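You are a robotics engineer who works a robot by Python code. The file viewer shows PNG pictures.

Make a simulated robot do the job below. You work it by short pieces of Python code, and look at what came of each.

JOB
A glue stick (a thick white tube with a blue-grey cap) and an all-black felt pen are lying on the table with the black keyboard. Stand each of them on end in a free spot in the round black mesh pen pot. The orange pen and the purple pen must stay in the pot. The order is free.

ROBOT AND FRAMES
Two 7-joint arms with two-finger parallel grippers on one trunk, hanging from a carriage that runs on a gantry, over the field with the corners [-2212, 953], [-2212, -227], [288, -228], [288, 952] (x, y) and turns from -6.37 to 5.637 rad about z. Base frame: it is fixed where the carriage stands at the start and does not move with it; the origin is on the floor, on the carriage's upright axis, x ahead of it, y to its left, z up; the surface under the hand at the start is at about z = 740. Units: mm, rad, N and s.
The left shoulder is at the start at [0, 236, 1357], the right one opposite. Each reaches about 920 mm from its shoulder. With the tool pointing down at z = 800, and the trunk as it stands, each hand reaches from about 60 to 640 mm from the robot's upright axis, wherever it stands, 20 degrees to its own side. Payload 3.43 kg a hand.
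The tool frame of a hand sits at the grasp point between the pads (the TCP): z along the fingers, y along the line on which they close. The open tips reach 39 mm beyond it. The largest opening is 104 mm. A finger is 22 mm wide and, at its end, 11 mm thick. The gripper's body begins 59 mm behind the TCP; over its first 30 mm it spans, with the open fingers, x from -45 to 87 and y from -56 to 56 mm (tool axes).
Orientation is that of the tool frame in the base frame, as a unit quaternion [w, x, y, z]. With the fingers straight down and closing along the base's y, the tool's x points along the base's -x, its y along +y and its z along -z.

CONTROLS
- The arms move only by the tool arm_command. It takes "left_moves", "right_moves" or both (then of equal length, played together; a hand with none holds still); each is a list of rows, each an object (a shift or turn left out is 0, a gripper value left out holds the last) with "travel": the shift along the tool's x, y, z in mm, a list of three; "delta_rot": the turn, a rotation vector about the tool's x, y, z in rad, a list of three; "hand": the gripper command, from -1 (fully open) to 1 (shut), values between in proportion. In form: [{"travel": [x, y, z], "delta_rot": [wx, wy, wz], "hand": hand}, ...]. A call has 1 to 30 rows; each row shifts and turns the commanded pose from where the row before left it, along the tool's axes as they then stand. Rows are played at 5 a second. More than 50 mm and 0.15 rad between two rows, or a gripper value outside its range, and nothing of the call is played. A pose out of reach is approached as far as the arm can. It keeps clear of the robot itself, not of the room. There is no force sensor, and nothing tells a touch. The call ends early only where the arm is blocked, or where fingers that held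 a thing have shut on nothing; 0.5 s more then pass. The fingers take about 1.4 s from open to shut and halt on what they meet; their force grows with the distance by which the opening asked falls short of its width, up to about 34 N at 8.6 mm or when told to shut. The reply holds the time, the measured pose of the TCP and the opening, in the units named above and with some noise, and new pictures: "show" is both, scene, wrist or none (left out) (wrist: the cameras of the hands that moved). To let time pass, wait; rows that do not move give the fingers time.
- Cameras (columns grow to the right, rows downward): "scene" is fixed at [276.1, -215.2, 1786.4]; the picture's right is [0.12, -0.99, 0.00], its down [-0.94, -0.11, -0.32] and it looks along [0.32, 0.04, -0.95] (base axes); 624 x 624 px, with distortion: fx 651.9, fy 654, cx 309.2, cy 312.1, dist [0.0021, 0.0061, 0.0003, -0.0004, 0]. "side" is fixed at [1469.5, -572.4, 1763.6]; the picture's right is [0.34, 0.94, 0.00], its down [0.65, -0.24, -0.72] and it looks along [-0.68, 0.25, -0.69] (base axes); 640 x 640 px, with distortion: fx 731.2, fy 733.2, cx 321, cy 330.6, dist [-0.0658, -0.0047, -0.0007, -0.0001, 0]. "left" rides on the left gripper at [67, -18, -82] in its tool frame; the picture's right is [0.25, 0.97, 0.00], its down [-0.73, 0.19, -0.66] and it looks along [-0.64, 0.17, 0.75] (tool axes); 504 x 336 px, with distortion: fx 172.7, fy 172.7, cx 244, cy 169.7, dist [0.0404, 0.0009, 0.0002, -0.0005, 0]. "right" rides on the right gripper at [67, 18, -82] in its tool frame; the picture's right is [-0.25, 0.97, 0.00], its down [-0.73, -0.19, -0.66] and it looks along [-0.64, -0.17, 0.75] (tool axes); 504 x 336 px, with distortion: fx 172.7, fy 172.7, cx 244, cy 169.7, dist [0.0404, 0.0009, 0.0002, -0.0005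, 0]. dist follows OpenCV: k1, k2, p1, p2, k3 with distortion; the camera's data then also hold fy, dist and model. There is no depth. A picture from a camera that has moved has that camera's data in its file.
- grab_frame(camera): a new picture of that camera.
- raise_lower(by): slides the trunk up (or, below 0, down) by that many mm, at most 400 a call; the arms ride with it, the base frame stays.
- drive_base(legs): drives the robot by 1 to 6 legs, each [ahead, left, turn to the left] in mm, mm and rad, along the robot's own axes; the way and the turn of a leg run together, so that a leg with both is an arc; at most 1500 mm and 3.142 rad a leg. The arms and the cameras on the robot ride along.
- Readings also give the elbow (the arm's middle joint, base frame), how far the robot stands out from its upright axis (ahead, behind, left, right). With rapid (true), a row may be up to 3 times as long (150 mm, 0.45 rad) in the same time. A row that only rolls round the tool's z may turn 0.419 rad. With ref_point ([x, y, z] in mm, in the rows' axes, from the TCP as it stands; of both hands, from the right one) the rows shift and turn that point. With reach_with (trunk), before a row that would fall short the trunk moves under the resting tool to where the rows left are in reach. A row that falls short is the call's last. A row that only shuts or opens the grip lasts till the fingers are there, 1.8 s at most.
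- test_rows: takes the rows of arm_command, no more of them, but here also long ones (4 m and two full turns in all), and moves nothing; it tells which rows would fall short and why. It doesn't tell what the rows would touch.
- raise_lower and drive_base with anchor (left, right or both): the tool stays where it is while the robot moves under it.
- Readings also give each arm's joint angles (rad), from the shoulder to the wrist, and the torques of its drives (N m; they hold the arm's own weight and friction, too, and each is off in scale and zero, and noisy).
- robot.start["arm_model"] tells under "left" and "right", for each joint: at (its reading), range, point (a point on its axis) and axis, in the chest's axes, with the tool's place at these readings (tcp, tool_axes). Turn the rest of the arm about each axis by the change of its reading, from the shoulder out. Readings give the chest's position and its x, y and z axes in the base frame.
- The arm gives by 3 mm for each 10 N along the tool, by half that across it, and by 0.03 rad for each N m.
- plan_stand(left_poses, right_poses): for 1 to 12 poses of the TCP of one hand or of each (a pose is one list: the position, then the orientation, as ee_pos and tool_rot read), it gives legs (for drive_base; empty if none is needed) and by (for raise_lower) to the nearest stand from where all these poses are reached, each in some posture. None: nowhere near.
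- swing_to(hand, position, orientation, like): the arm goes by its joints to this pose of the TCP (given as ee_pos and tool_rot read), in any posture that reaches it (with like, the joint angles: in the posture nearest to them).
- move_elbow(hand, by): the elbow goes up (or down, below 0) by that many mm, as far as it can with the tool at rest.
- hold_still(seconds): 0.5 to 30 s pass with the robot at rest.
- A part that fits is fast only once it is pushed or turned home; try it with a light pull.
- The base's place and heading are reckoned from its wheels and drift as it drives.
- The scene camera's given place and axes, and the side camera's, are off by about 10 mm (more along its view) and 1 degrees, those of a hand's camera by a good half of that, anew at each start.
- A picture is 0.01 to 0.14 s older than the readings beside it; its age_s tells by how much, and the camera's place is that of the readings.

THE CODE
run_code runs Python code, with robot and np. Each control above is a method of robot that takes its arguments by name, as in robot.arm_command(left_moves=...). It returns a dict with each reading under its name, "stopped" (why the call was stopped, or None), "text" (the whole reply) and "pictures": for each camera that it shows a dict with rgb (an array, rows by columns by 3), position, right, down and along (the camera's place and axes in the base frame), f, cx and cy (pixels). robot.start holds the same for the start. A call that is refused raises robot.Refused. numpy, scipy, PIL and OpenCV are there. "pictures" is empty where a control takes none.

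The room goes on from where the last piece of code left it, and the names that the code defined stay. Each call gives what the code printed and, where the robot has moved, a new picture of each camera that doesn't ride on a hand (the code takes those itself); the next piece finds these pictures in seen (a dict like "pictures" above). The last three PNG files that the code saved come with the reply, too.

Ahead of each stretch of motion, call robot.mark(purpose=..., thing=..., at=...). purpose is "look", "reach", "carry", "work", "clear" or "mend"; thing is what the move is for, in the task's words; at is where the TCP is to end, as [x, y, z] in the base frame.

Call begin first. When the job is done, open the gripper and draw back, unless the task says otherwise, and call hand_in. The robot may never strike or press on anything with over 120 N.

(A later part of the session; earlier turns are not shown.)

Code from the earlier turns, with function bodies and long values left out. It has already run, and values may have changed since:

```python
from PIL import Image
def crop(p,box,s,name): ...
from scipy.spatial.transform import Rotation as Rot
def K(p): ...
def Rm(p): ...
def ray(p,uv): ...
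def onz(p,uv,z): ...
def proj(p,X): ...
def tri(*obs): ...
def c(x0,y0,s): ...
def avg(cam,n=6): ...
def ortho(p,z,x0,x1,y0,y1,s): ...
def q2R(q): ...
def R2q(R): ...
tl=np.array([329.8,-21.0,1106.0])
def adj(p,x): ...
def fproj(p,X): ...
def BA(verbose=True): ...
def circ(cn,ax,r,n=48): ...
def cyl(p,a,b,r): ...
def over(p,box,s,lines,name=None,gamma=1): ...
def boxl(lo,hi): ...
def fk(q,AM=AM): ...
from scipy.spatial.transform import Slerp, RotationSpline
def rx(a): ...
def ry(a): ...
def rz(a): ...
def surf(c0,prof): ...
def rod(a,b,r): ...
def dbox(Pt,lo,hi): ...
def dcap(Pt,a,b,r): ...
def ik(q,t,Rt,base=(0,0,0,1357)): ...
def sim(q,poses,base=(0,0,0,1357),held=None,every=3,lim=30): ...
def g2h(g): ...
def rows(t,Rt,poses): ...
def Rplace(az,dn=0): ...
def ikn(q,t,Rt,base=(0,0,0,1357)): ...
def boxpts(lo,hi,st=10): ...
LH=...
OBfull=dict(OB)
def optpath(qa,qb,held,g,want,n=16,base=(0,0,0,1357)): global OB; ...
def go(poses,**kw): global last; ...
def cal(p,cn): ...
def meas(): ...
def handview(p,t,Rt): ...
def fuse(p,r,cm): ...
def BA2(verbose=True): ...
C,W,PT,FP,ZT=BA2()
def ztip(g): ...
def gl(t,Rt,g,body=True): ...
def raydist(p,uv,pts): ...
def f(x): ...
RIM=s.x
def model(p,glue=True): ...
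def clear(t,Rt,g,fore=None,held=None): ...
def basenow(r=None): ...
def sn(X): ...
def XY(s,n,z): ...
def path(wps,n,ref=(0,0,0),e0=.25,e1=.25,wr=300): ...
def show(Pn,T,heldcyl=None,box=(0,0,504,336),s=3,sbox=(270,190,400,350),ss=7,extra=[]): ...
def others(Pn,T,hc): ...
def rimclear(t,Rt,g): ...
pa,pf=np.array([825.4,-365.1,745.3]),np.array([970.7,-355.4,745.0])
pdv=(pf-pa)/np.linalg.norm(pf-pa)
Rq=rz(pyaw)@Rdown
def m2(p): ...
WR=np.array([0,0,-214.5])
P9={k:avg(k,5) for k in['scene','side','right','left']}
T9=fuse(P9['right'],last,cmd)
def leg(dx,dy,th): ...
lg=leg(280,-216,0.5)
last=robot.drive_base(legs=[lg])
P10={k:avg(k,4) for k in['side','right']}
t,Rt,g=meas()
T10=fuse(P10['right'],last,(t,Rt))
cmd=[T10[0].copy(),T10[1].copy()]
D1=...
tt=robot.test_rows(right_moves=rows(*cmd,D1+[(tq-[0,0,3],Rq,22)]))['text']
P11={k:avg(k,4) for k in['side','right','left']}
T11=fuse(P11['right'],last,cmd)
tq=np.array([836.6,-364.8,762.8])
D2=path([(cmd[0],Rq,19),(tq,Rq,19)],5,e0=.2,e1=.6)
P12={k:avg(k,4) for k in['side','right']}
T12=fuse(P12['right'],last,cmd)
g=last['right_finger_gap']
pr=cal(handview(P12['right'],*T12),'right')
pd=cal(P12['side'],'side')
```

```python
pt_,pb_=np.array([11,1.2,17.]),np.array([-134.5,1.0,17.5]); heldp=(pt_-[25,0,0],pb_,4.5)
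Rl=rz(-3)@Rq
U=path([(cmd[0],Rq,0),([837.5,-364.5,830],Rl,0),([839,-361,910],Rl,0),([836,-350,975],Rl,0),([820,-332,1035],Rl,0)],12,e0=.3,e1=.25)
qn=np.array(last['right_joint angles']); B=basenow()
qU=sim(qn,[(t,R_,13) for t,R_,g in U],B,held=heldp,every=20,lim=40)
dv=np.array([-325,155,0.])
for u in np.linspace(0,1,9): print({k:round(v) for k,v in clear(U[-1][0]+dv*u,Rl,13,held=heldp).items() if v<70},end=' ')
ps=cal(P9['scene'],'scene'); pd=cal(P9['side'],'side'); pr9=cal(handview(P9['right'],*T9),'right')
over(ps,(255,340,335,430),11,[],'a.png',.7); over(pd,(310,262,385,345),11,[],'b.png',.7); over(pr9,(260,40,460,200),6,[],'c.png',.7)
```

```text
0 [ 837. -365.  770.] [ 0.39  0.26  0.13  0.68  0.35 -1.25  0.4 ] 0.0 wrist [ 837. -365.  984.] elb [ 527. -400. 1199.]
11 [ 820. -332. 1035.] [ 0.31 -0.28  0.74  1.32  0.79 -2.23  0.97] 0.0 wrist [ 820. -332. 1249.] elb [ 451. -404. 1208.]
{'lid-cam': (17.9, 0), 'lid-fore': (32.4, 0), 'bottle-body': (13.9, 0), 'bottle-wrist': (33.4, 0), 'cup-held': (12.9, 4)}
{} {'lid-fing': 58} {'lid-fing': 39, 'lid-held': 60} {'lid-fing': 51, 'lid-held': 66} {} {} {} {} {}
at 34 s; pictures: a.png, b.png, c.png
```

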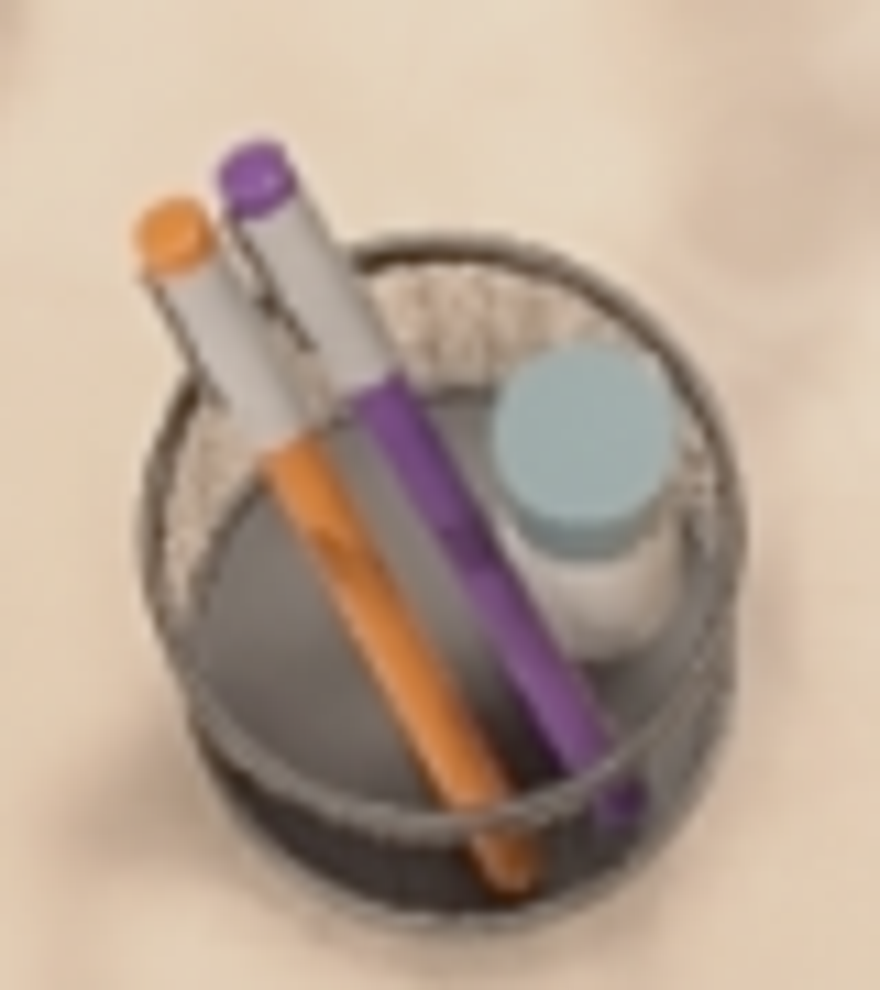

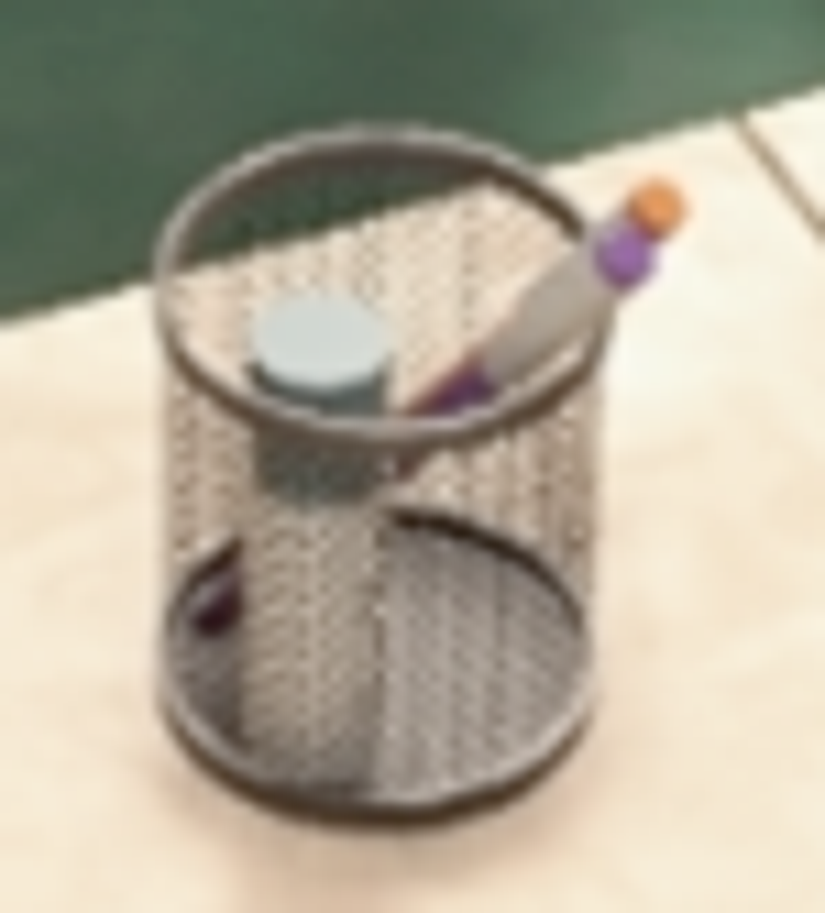

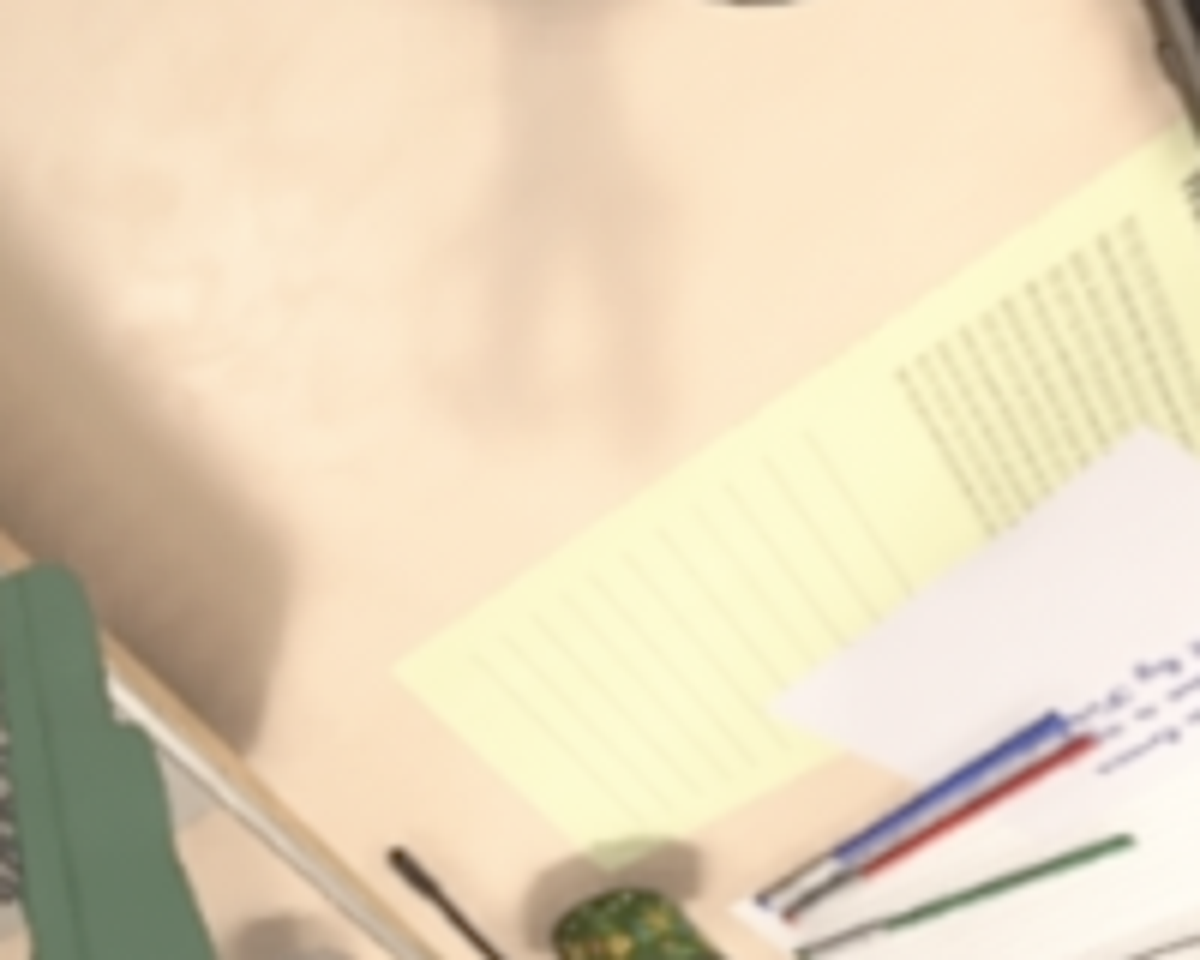

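```python
s9=c(255,340,11); d9=c(310,262,11)
N={'orange':tri((ps,s9(176,236)),(pd,d9(658,207)))[0],'purple':tri((ps,s9(258,178)),(pd,d9(626,257)))[0],'glue':tri((ps,s9(585,435)),(pd,d9(319,338)))[0],
   'orange_b':onz(ps,s9(517,878),746),'purple_b':onz(ps,s9(626,810),746),'rim':onz(ps,s9(443,536),835.5)}
print({k:sn(v).tolist() for k,v in N.items()})
pot=N['rim'][:2].copy(); RIM[:2]=pot; RIM[3]=39.6; rimpts=circ(RIM[:3],[0,0,1],RIM[3],300)
for k in['orange','purple','orange_b','purple_b']: PT[k]=N[k]
print(pot,{k:sn(v).tolist() for k,v in N.items()})
OBfull.pop('lefthand',None)
OBfull.update(pot=surf(pot,[(741,41.5),(837,41.5),(838,40)]),purple=rod(PT['purple_b'],PT['purple']+[0,0,1],5.3),orange=rod(PT['orange_b'],PT['orange']+[0,0,1],5.3),glue=surf(N['glue'][:2],[(744,12.5),(842,12.5)])); OB=dict(OBfull)
robot.mark(purpose='carry',thing='black felt pen',at=[462,-135,878])
go(U)
P13={k:avg(k,4) for k in['side','right']}; T13=fuse(P13['right'],last,cmd)
show(P13,T13,(pt_,pb_,4.3),box=(185,100,315,260),s=6,sbox=(270,310,420,530),ss=5);
```

```text
{'orange': [48.1, -7.6, 866.7], 'purple': [48.5, 5.8, 865.7], 'glue': [-0.8, 23.7, 841.5], 'orange_b': [-30.5, -11.1, 746.0], 'purple_b': [-31.8, 7.6, 746.0], 'rim': [0.3, 0.9, 835.5]}
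[ 468.02986311 -159.06925496] {'orange': [47.9, -8.4, 866.7], 'purple': [48.2, 4.9, 865.7], 'glue': [-1.1, 22.9, 841.5], 'orange_b': [-30.8, -11.9, 746.0], 'purple_b': [-32.0, 6.7, 746.0], 'rim': [0.0, 0.0, 835.5]}
max step 30.1 0.02
time_s: 36.7
left_ee_pos: [577.1, -70.8, 1239.1]
left_tool_rot: [0.0, -0.248, 0.969, 0.0]
left_finger_gap: 104.1
left_joint angles: [-0.663, -0.6, 1.656, 1.004, 1.293, -2.859, 1.957]
left_joint torques: [1.41, 14.74, 15.77, 7.81, -0.2, 0.15, -0.27]
left_elbow: [230.8, -10.5, 1313.0]
right_ee_pos: [819.8, -331.5, 1035.2]
right_tool_rot: [0.0, -0.005, 1.0, 0.0]
right_finger_gap: 13.2
right_joint angles: [0.305, -0.258, 0.698, 1.351, 0.808, -2.248, 0.99]
right_joint torques: [-0.43, 11.35, 14.26, 9.8, 0.03, -0.01, 0.06]
right_elbow: [452.7, -404.2, 1203.4]
right joints allow a turn about the tool's z of: [2.094, -4.014]
trunk travel left (down, up): [-504.0, 136.0]
robot x, y, heading: [281.0, -210.0, 0.502]
stands out: [477.0, 161.0, 378.0, 430.0]
chest position: [278.5, -208.4, 1491.6]
chest axes: [[0.8774, 0.4798, 0.0], [-0.4798, 0.8774, 0.0], [0.0001, 0.0, 1.0]]
err [-0.2  0.5  0.2] [ 0.    0.   -0.25]
tcp ests [[819.5, -331.1, 1036.3], [819.8, -331.5, 1035.2], [820.0, -332.0, 1035.0]]
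at 37 s; pictures: scene, side, a.png, b.png
```

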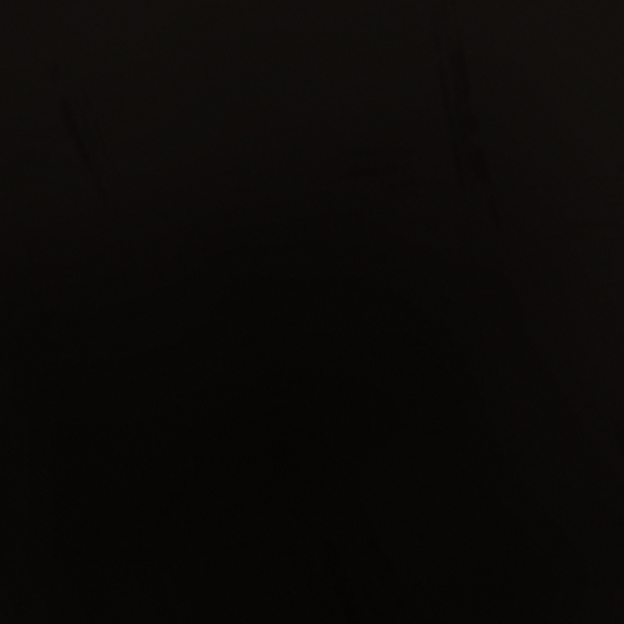

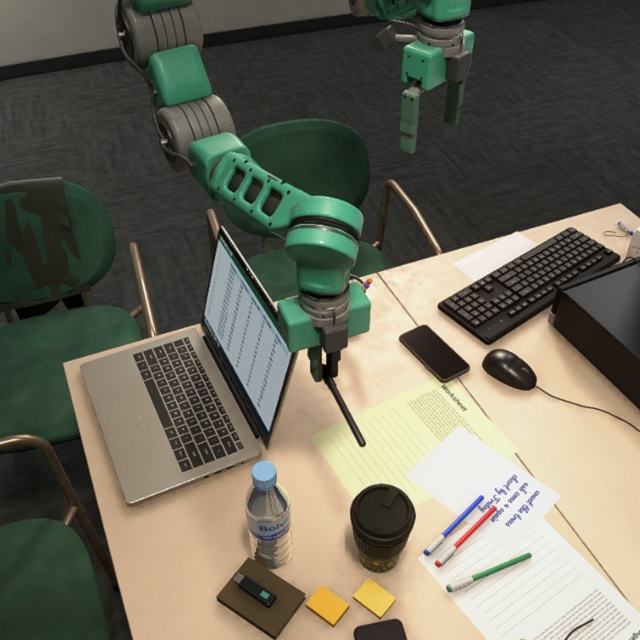

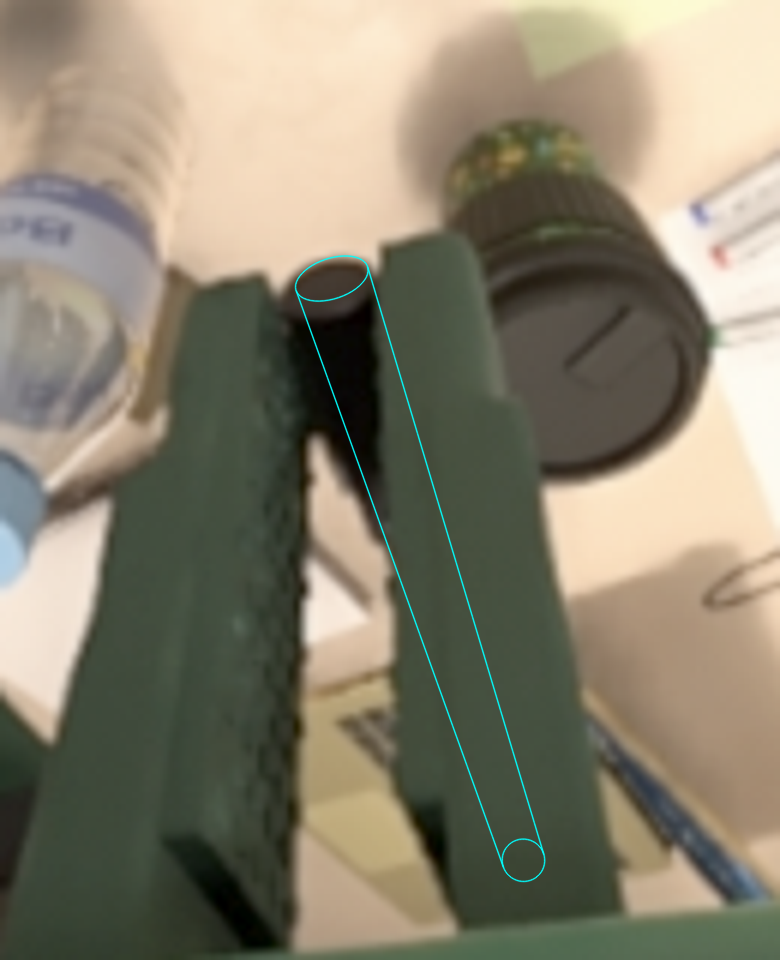

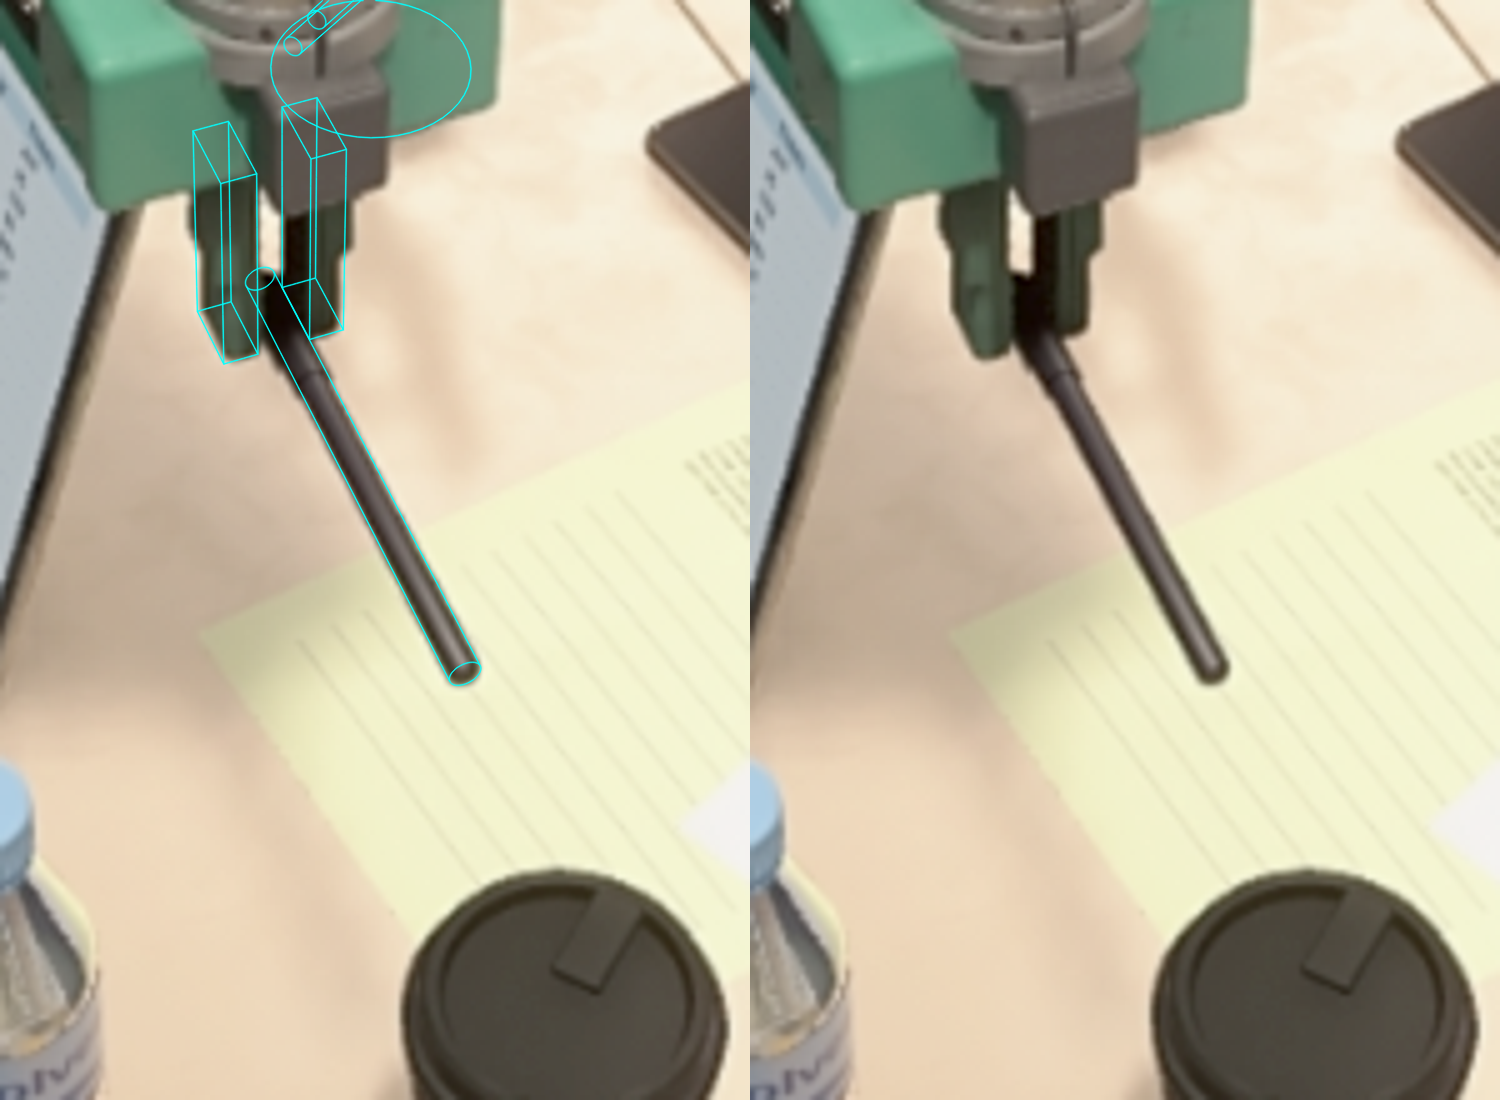

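```python
def align(a,b):
    a=a/np.linalg.norm(a); b=b/np.linalg.norm(b); v=np.cross(a,b); return Rot.from_rotvec(v/np.linalg.norm(v)*np.arccos(a@b)).as_matrix()
pax=(pt_-pb_)/np.linalg.norm(pt_-pb_)
bF=XY(0,-22,743.6); dF=XY(20,-20.7,836)-bF
R0_=Rplace(38,12); RF=align(R0_@pax,dF)@R0_; bH=XY(9,-22,853)
dv=np.array([-320,150,0.]); B=basenow(); B3=(B[0]+dv[0],B[1]+dv[1],B[2],B[3])
OB['lefthand']=(LH-tl)@rz(28.7).T+np.array(last['left_ee_pos'])+dv
def turnpath(t0_,R0):
    wa,wb=t0_+R0@WR,bH+RF@(WR-pb_); Sl=Slerp([0,1],Rot.from_matrix([R0,RF])); Rh=Sl(0.5).as_matrix()
    tb_=bH-RF@pb_; wm=0.5*((wa+wb)/2)+0.5*((t0_+tb_)/2+Rh@WR)
    return path([(wa,R0,0),(wm+[0,0,15],Rh,0),(wb,RF,0)],22,WR,e0=.12,e1=.25,wr=600)
Tn2=turnpath(cmd[0]+dv,cmd[1])
q=sim(np.array(last['right_joint angles']),[(t,R_,13) for t,R_,g in Tn2],B3,held=heldp,lim=60); rows(cmd[0]+dv,cmd[1],Tn2)
I=path([(bH,RF,13),(bF,RF,22)],8,pb_); sim(q,I,B3,held=heldp,lim=30); print(I[-1][0])
```

```text
0 [ 497. -180. 1033.] [ 0.32 -0.27  0.7   1.35  0.83 -2.24  1.01] 0.0 wrist [ 499. -186. 1248.] elb [ 129. -255. 1204.]
3 [ 472. -159. 1022.] [ 0.39 -0.37  0.74  1.36  1.05 -2.16  1.25] 0.0 wrist [ 482. -220. 1227.] elb [ 107. -262. 1204.]
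6 [ 460. -135. 1019.] [ 0.46 -0.46  0.73  1.39  1.22 -1.99  1.42] 0.0 wrist [ 459. -250. 1200.] elb [  81. -265. 1201.]
9 [ 458. -114. 1018.] [ 0.5  -0.53  0.7   1.42  1.32 -1.75  1.52] 0.0 wrist [ 431. -264. 1169.] elb [  54. -265. 1199.]
12 [ 460.  -96. 1016.] [ 0.5  -0.6   0.65  1.45  1.4  -1.47  1.57] 0.0 wrist [ 399. -264. 1134.] elb [  26. -266. 1199.]
15 [ 466.  -95. 1010.] [ 0.49 -0.67  0.59  1.46  1.53 -1.14  1.58] 0.0 wrist [ 360. -263. 1093.] elb [  -3. -266. 1200.]
18 [ 470. -115.  997.] [ 0.48 -0.7   0.51  1.45  1.74 -0.84  1.5 ] 0.0 wrist [ 321. -259. 1052.] elb [ -26. -268. 1202.]
21 [ 469. -128.  988.] [ 0.47 -0.71  0.46  1.45  1.89 -0.72  1.43] 0.0 wrist [ 303. -257. 1034.] elb [ -35. -269. 1202.]
{'pot-held': (17.6, 21), 'purple-held': (21.9, 16), 'orange-held': (17.5, 19), 'glue-held': (30.6, 20)}
max step 13.1 0.155
0 [ 468. -129.  982.] [ 0.47 -0.69  0.45  1.44  1.91 -0.72  1.41] 0.0 wrist [ 303. -258. 1028.] elb [ -33. -269. 1201.]
3 [ 465. -131.  933.] [ 0.48 -0.57  0.35  1.3   2.06 -0.76  1.24] 0.0 wrist [ 300. -260.  980.] elb [ -15. -267. 1190.]
6 [ 462. -134.  885.] [ 0.49 -0.43  0.25  1.14  2.22 -0.83  1.08] 0.0 wrist [ 297. -263.  931.] elb [  11. -266. 1179.]
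7 [ 462. -134.  879.] [ 0.49 -0.41  0.24  1.12  2.24 -0.84  1.06] 0.0 wrist [ 297. -263.  925.] elb [  15. -266. 1178.]
{'pot-fing': (25.6, 7), 'pot-body': (21.9, 7), 'pot-held': (6.5, 7), 'purple-fing': (7.2, 7), 'purple-held': (16.8, 7), 'orange-fing': (5.5, 7), 'orange-held': (1.4, 7), 'glue-fing': (27.7, 7), 'glue-held': (27.8, 7)}
[ 461.87065155 -134.37180579  878.71048366]
at 37 s; pictures: none, as the robot has not moved
```

```python
h=last['robot x, y, heading'][2]; v=rz(-np.degrees(h))@dv
last=robot.drive_base(legs=[[float(v[0]),float(v[1]),0.]]); print(last['text'])
assert last['stopped'] is None and last['right_finger_gap']>9
p_=avg('right',1); t,Rt,g=meas(); T14=fuse(p_,last,(t,Rt)); cmd=[T14[0].copy(),T14[1].copy()]
bH=XY(9,-22,856)
def turnpath(t0_,R0):
    wa,wb=t0_+R0@WR,bH+RF@(WR-pb_); Sl=Slerp([0,1],Rot.from_matrix([R0,RF])); Rh=Sl(0.5).as_matrix()
    tb_=bH-RF@pb_; wm=0.3*((wa+wb)/2)+0.7*((t0_+tb_)/2+Rh@WR)
    return path([(wa,R0,0),(wm+[-8,0,20],Rh,0),(wb,RF,0)],24,WR,e0=.12,e1=.25,wr=600)
Tn2=turnpath(*cmd)
sim(np.array(last['right_joint angles']),[(t,R_,13) for t,R_,g in Tn2],basenow(),held=heldp,lim=60,every=6)
mc=min(min(clear(t,R_,13,held=heldp).values()) for t,R_,g in Tn2); tt=robot.test_rows(right_moves=rows(*cmd,Tn2))['text']; print(mc,tt)
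assert mc>12 and tt=='every row is in reach'
go(Tn2)
P15={k:avg(k,4) for k in['scene','side','right','left']}; T15=fuse(P15['right'],last,cmd)
show(P15,T15,(pt_,pb_,4.3),box=(165,100,335,270),s=6,sbox=(290,190,410,345),ss=6)
def others(Pn,T,hc,box=(235,315,345,435)):
    ps=cal(Pn['scene'],'scene'); pl=cal(Pn['left'],'left')
    H=lambda p: cyl(p,T[0]+T[1]@hc[0],T[0]+T[1]@hc[1],hc[2]) if hc else []
    a=[over(ps,box,6,l,gamma=.7) for l in(model(ps,False)+H(ps),[])]
    u,v=proj(pl,[*pot,820])[0].round().astype(int)
    b=[over(pl,(u-55,v-55,u+55,v+55),6,l,gamma=.7) for l in(model(pl,False)+H(pl),[])]
    Image.fromarray(np.vstack([np.hstack(a),np.hstack(b)])).save('c.png')
others(P15,T15,(pt_,pb_,4.3)); print(sn(T15[0]+T15[1]@pb_),sn(T15[0]+T15[1]@pt_))
```

```text
time_s: 39.2
left_ee_pos: [259.1, 78.2, 1239.6]
left_tool_rot: [0.001, -0.243, 0.97, 0.0]
left_finger_gap: 104.1
left_joint angles: [-0.663, -0.6, 1.656, 1.004, 1.293, -2.859, 1.957]
left_joint torques: [1.55, 14.84, 16.23, 7.32, -0.09, 0.07, -0.22]
left_elbow: [-87.4, 139.9, 1311.0]
right_ee_pos: [499.0, -184.7, 1034.3]
right_tool_rot: [-0.002, -0.003, 1.0, 0.0]
right_finger_gap: 13.2
right_joint angles: [0.305, -0.257, 0.698, 1.349, 0.808, -2.248, 0.99]
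right_joint torques: [-0.69, 11.0, 13.88, 10.28, -0.14, 0.16, -0.01]
right_elbow: [132.4, -253.0, 1204.9]
trunk travel left (down, up): [-504.0, 136.0]
robot x, y, heading: [-39.6, -55.6, 0.494]
stands out: [477.0, 161.0, 378.0, 430.0]
chest position: [-43.1, -57.5, 1490.7]
chest axes: [[0.8812, 0.4728, -0.0001], [-0.4728, 0.8812, 0.0001], [0.0001, -0.0001, 1.0]]
tcp ests [[499.6, -185.7, 1035.7], [499.0, -184.7, 1034.3], [499.0, -184.7, 1034.3]]
0 [ 496. -184. 1034.] [ 0.32 -0.26  0.7   1.34  0.83 -2.25  1.01] 0.0 wrist [ 499. -189. 1248.] elb [ 129. -255. 1204.]
6 [ 463. -156. 1026.] [ 0.48 -0.44  0.76  1.37  1.23 -2.08  1.4 ] 0.0 wrist [ 465. -262. 1213.] elb [  87. -265. 1203.]
12 [ 461. -120. 1027.] [ 0.54 -0.58  0.71  1.43  1.4  -1.65  1.58] 0.0 wrist [ 414. -283. 1158.] elb [  38. -264. 1200.]
18 [ 470. -115. 1011.] [ 0.52 -0.7   0.59  1.45  1.62 -1.02  1.58] 0.0 wrist [ 341. -272. 1078.] elb [ -17. -263. 1202.]
23 [ 469. -128.  991.] [ 0.46 -0.71  0.49  1.44  1.88 -0.72  1.45] 0.0 wrist [ 303. -257. 1037.] elb [ -37. -269. 1203.]
{'pot-held': (19.8, 23), 'purple-held': (26.3, 20), 'orange-held': (19.6, 23), 'glue-held': (30.2, 20)}
max step 9.8 0.14
19.551321254844645 every row is in reach
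max step 9.8 0.14
time_s: 44.6
left_ee_pos: [258.7, 78.3, 1239.5]
left_tool_rot: [0.001, -0.243, 0.97, 0.0]
left_finger_gap: 104.1
left_joint angles: [-0.663, -0.6, 1.656, 1.004, 1.293, -2.859, 1.957]
left_joint torques: [1.53, 15.02, 15.91, 7.68, -0.15, 0.12, -0.25]
left_elbow: [-86.1, 140.6, 1311.1]
right_ee_pos: [469.6, -127.1, 990.5]
right_tool_rot: [-0.201, 0.737, 0.255, 0.593]
right_finger_gap: 13.2
right_joint angles: [0.45, -0.73, 0.513, 1.431, 1.888, -0.705, 1.431]
right_joint torques: [-0.69, 2.62, 9.48, 10.08, 0.5, -0.09, 0.04]
right_elbow: [-34.7, -272.1, 1204.2]
right joints allow a turn about the tool's z of: [1.745, -4.538]
trunk travel left (down, up): [-504.0, 136.0]
robot x, y, heading: [-40.1, -55.4, 0.494]
stands out: [444.0, 186.0, 378.0, 395.0]
chest position: [-43.5, -57.3, 1490.7]
chest axes: [[0.8812, 0.4728, 0.0], [-0.4728, 0.8812, 0.0], [0.0, 0.0, 1.0]]
err [ 1.   1.3 -0.6] [-0.2  -0.1  -0.14]
tcp ests [[469.1, -127.0, 993.0], [469.6, -127.1, 990.5], [468.6, -128.4, 991.1]]
[ 10.1 -22.  856.4] [ 40.7 -20.3 998.7]
at 45 s; pictures: scene, side, a.png, b.png, c.png
```

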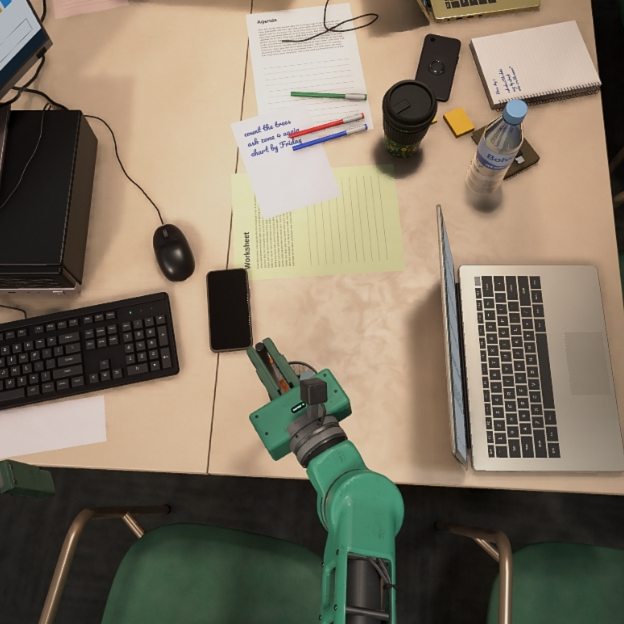

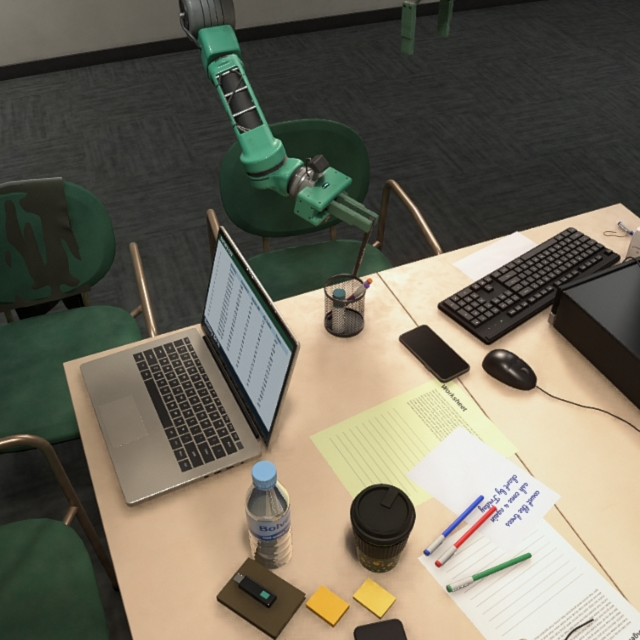

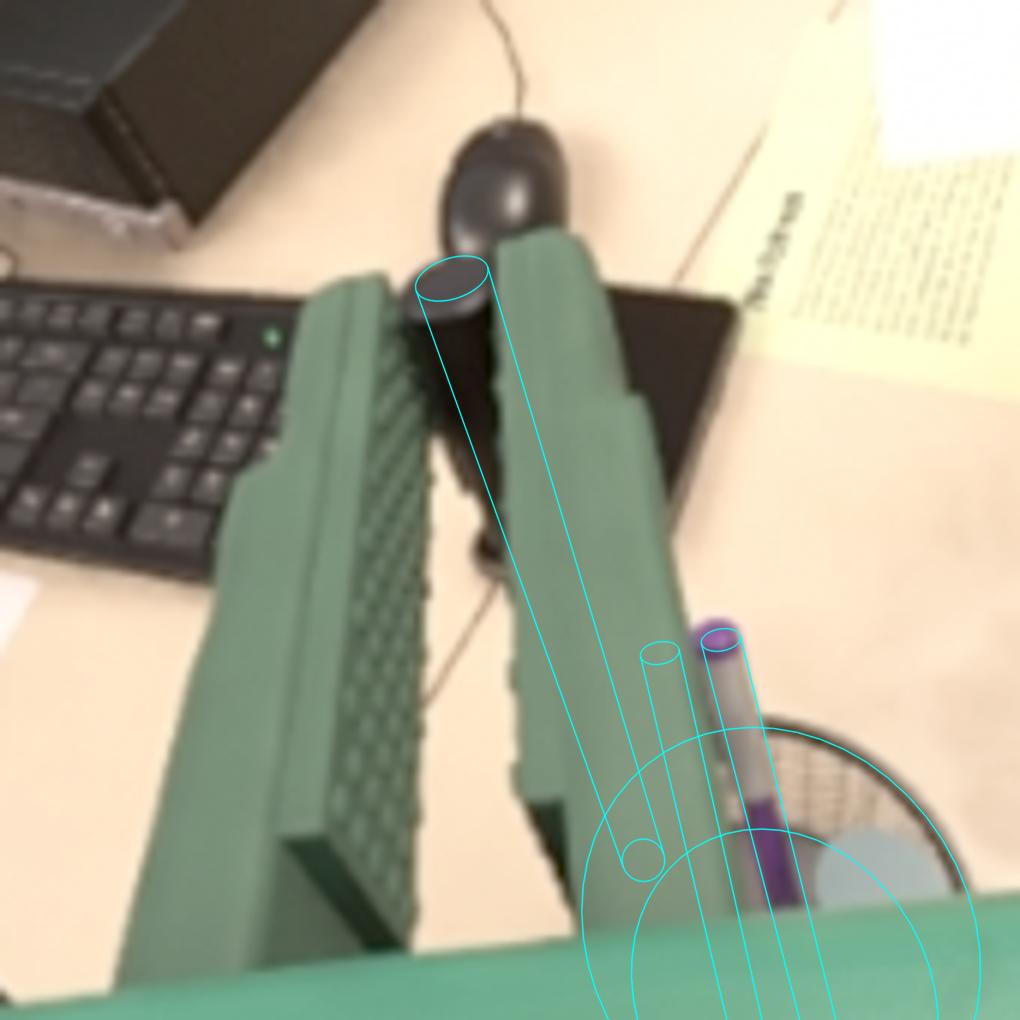

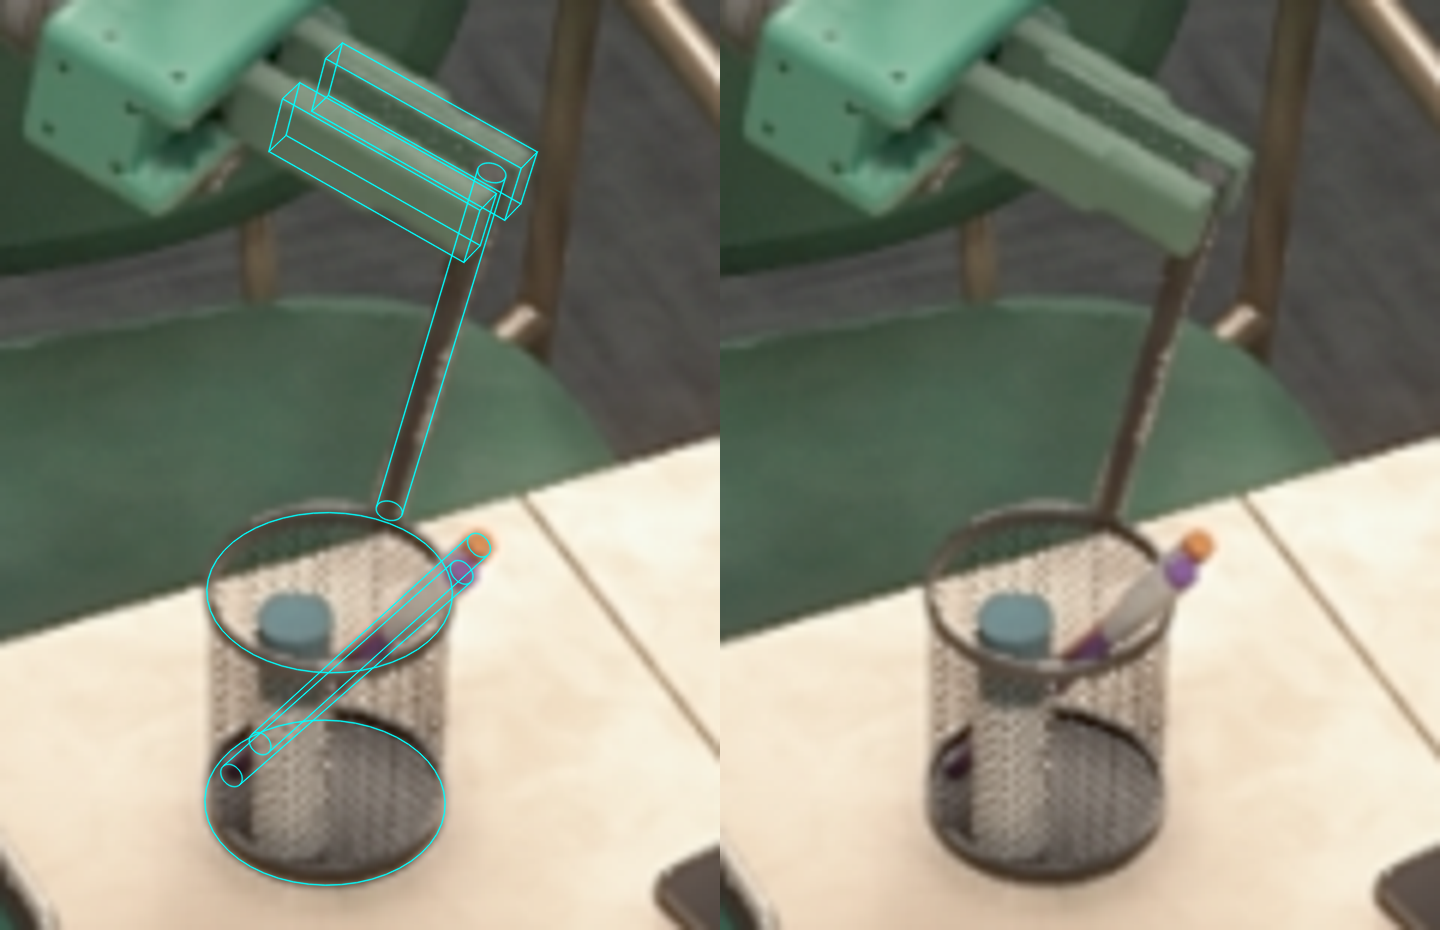

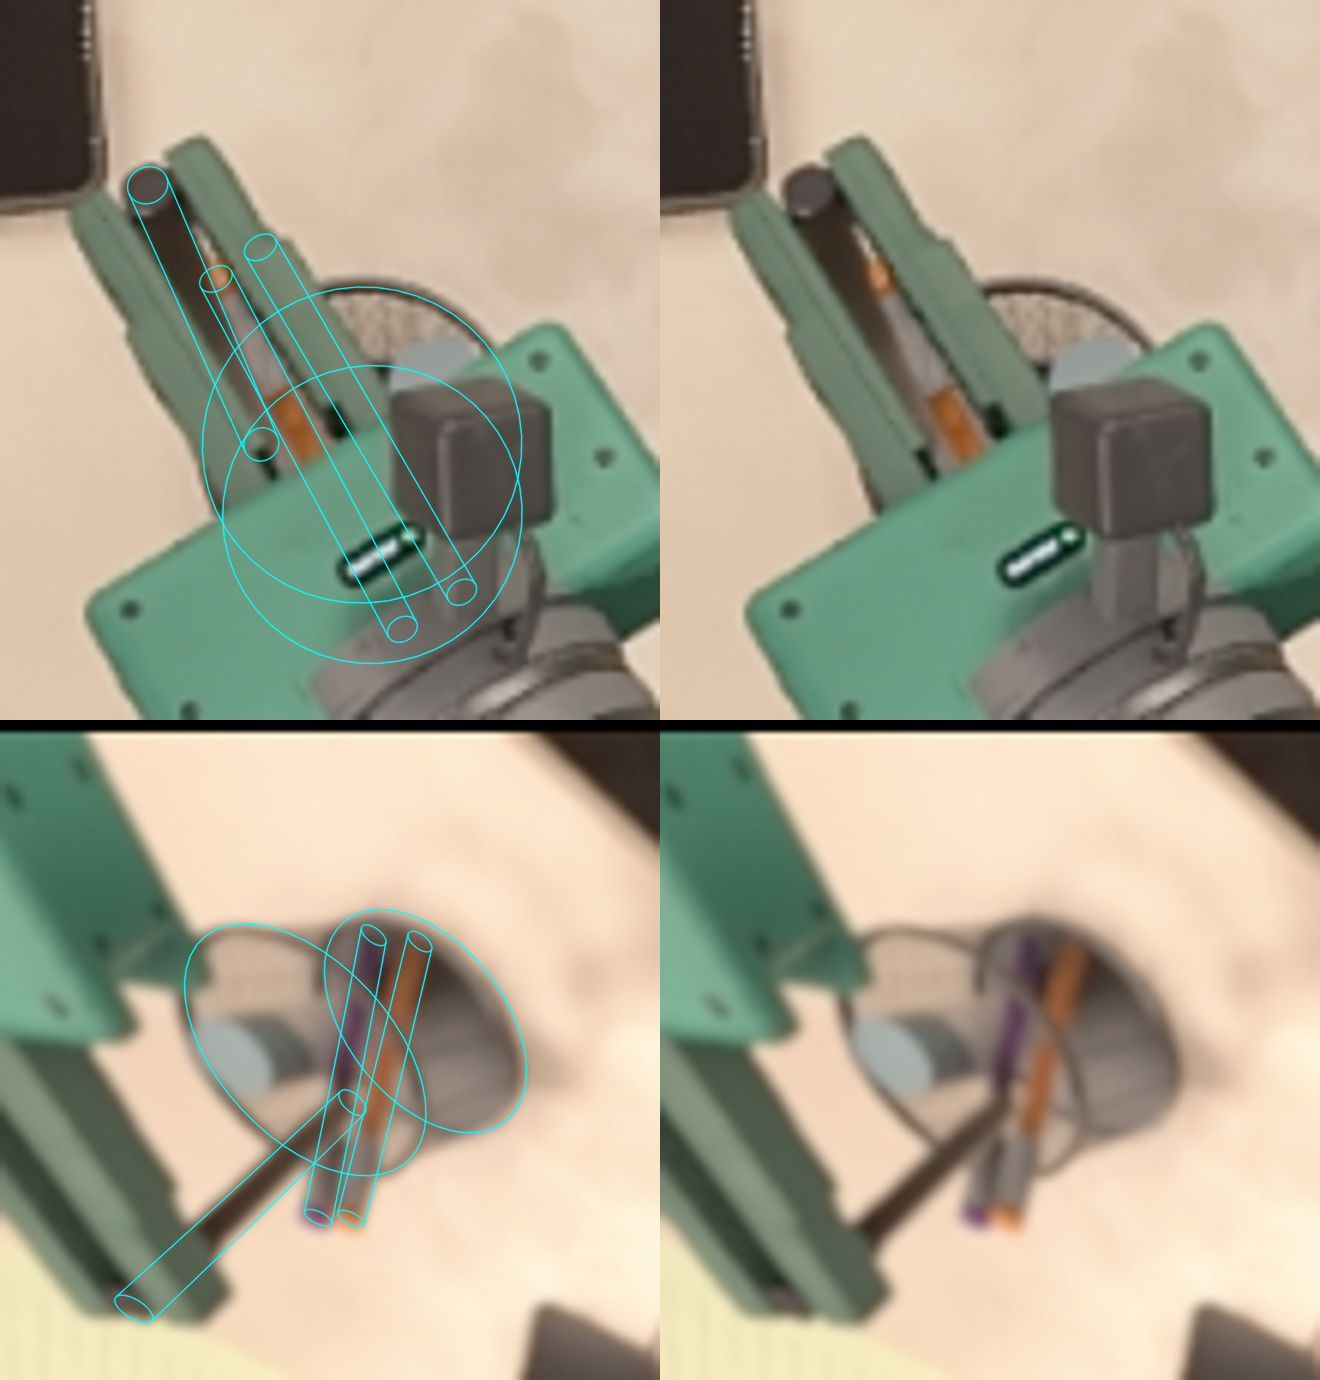

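```python
bF=XY(-0.5,-22.5,744.2)
I=path([(bH,RF,0),(XY(4,-23.2,805),RF,0),(bF,RF,0)],10,pb_,e0=.2,e1=.5)
go(I)
P16={k:avg(k,4) for k in['scene','side','right','left']}; T16=fuse(P16['right'],last,cmd)
show(P16,T16,(pt_,pb_,4.3),box=(165,80,355,270),s=5,sbox=(290,230,410,345),ss=6)
others(P16,T16,(pt_,pb_,4.3)); print(sn(T16[0]+T16[1]@pb_),sn(T16[0]+T16[1]@pt_))
print({k:round(v,1) for k,v in clear(*T16,22).items() if v<30})
```

```text
max step 15.6 0.0
time_s: 47.0
left_ee_pos: [258.7, 78.3, 1239.5]
left_tool_rot: [0.001, -0.243, 0.97, 0.0]
left_finger_gap: 104.1
left_joint angles: [-0.663, -0.6, 1.656, 1.004, 1.293, -2.859, 1.957]
left_joint torques: [1.47, 14.94, 16.13, 7.39, -0.11, 0.1, -0.27]
left_elbow: [-86.1, 140.6, 1311.1]
right_ee_pos: [461.7, -133.0, 880.3]
right_tool_rot: [-0.201, 0.737, 0.255, 0.593]
right_finger_gap: 13.2
right_joint angles: [0.473, -0.428, 0.267, 1.107, 2.239, -0.824, 1.051]
right_joint torques: [-0.71, 3.78, 8.31, 8.62, 0.43, -0.38, 0.05]
right_elbow: [15.5, -267.8, 1178.2]
right joints allow a turn about the tool's z of: [1.92, -4.014]
trunk travel left (down, up): [-504.0, 136.0]
robot x, y, heading: [-40.1, -55.4, 0.494]
stands out: [435.0, 161.0, 378.0, 398.0]
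chest position: [-43.5, -57.3, 1490.7]
chest axes: [[0.8812, 0.4728, 0.0], [-0.4728, 0.8812, 0.0], [0.0, 0.0, 1.0]]
err [0.5 1.3 1. ] [-0.2  -0.1  -0.14]
tcp ests [[462.8, -133.1, 880.3], [461.7, -133.0, 880.3], [461.2, -134.3, 879.3]]
[ 6.000e-01 -2.220e+01  7.449e+02] [ 31.4 -20.6 887.1]
{'pot-fing': np.float64(26.7), 'pot-body': np.float64(22.1), 'purple-fing': np.float64(7.6), 'orange-fing': np.float64(5.7), 'glue-fing': np.float64(29.2)}
at 47 s; pictures: scene, side, a.png, b.png, c.png
```

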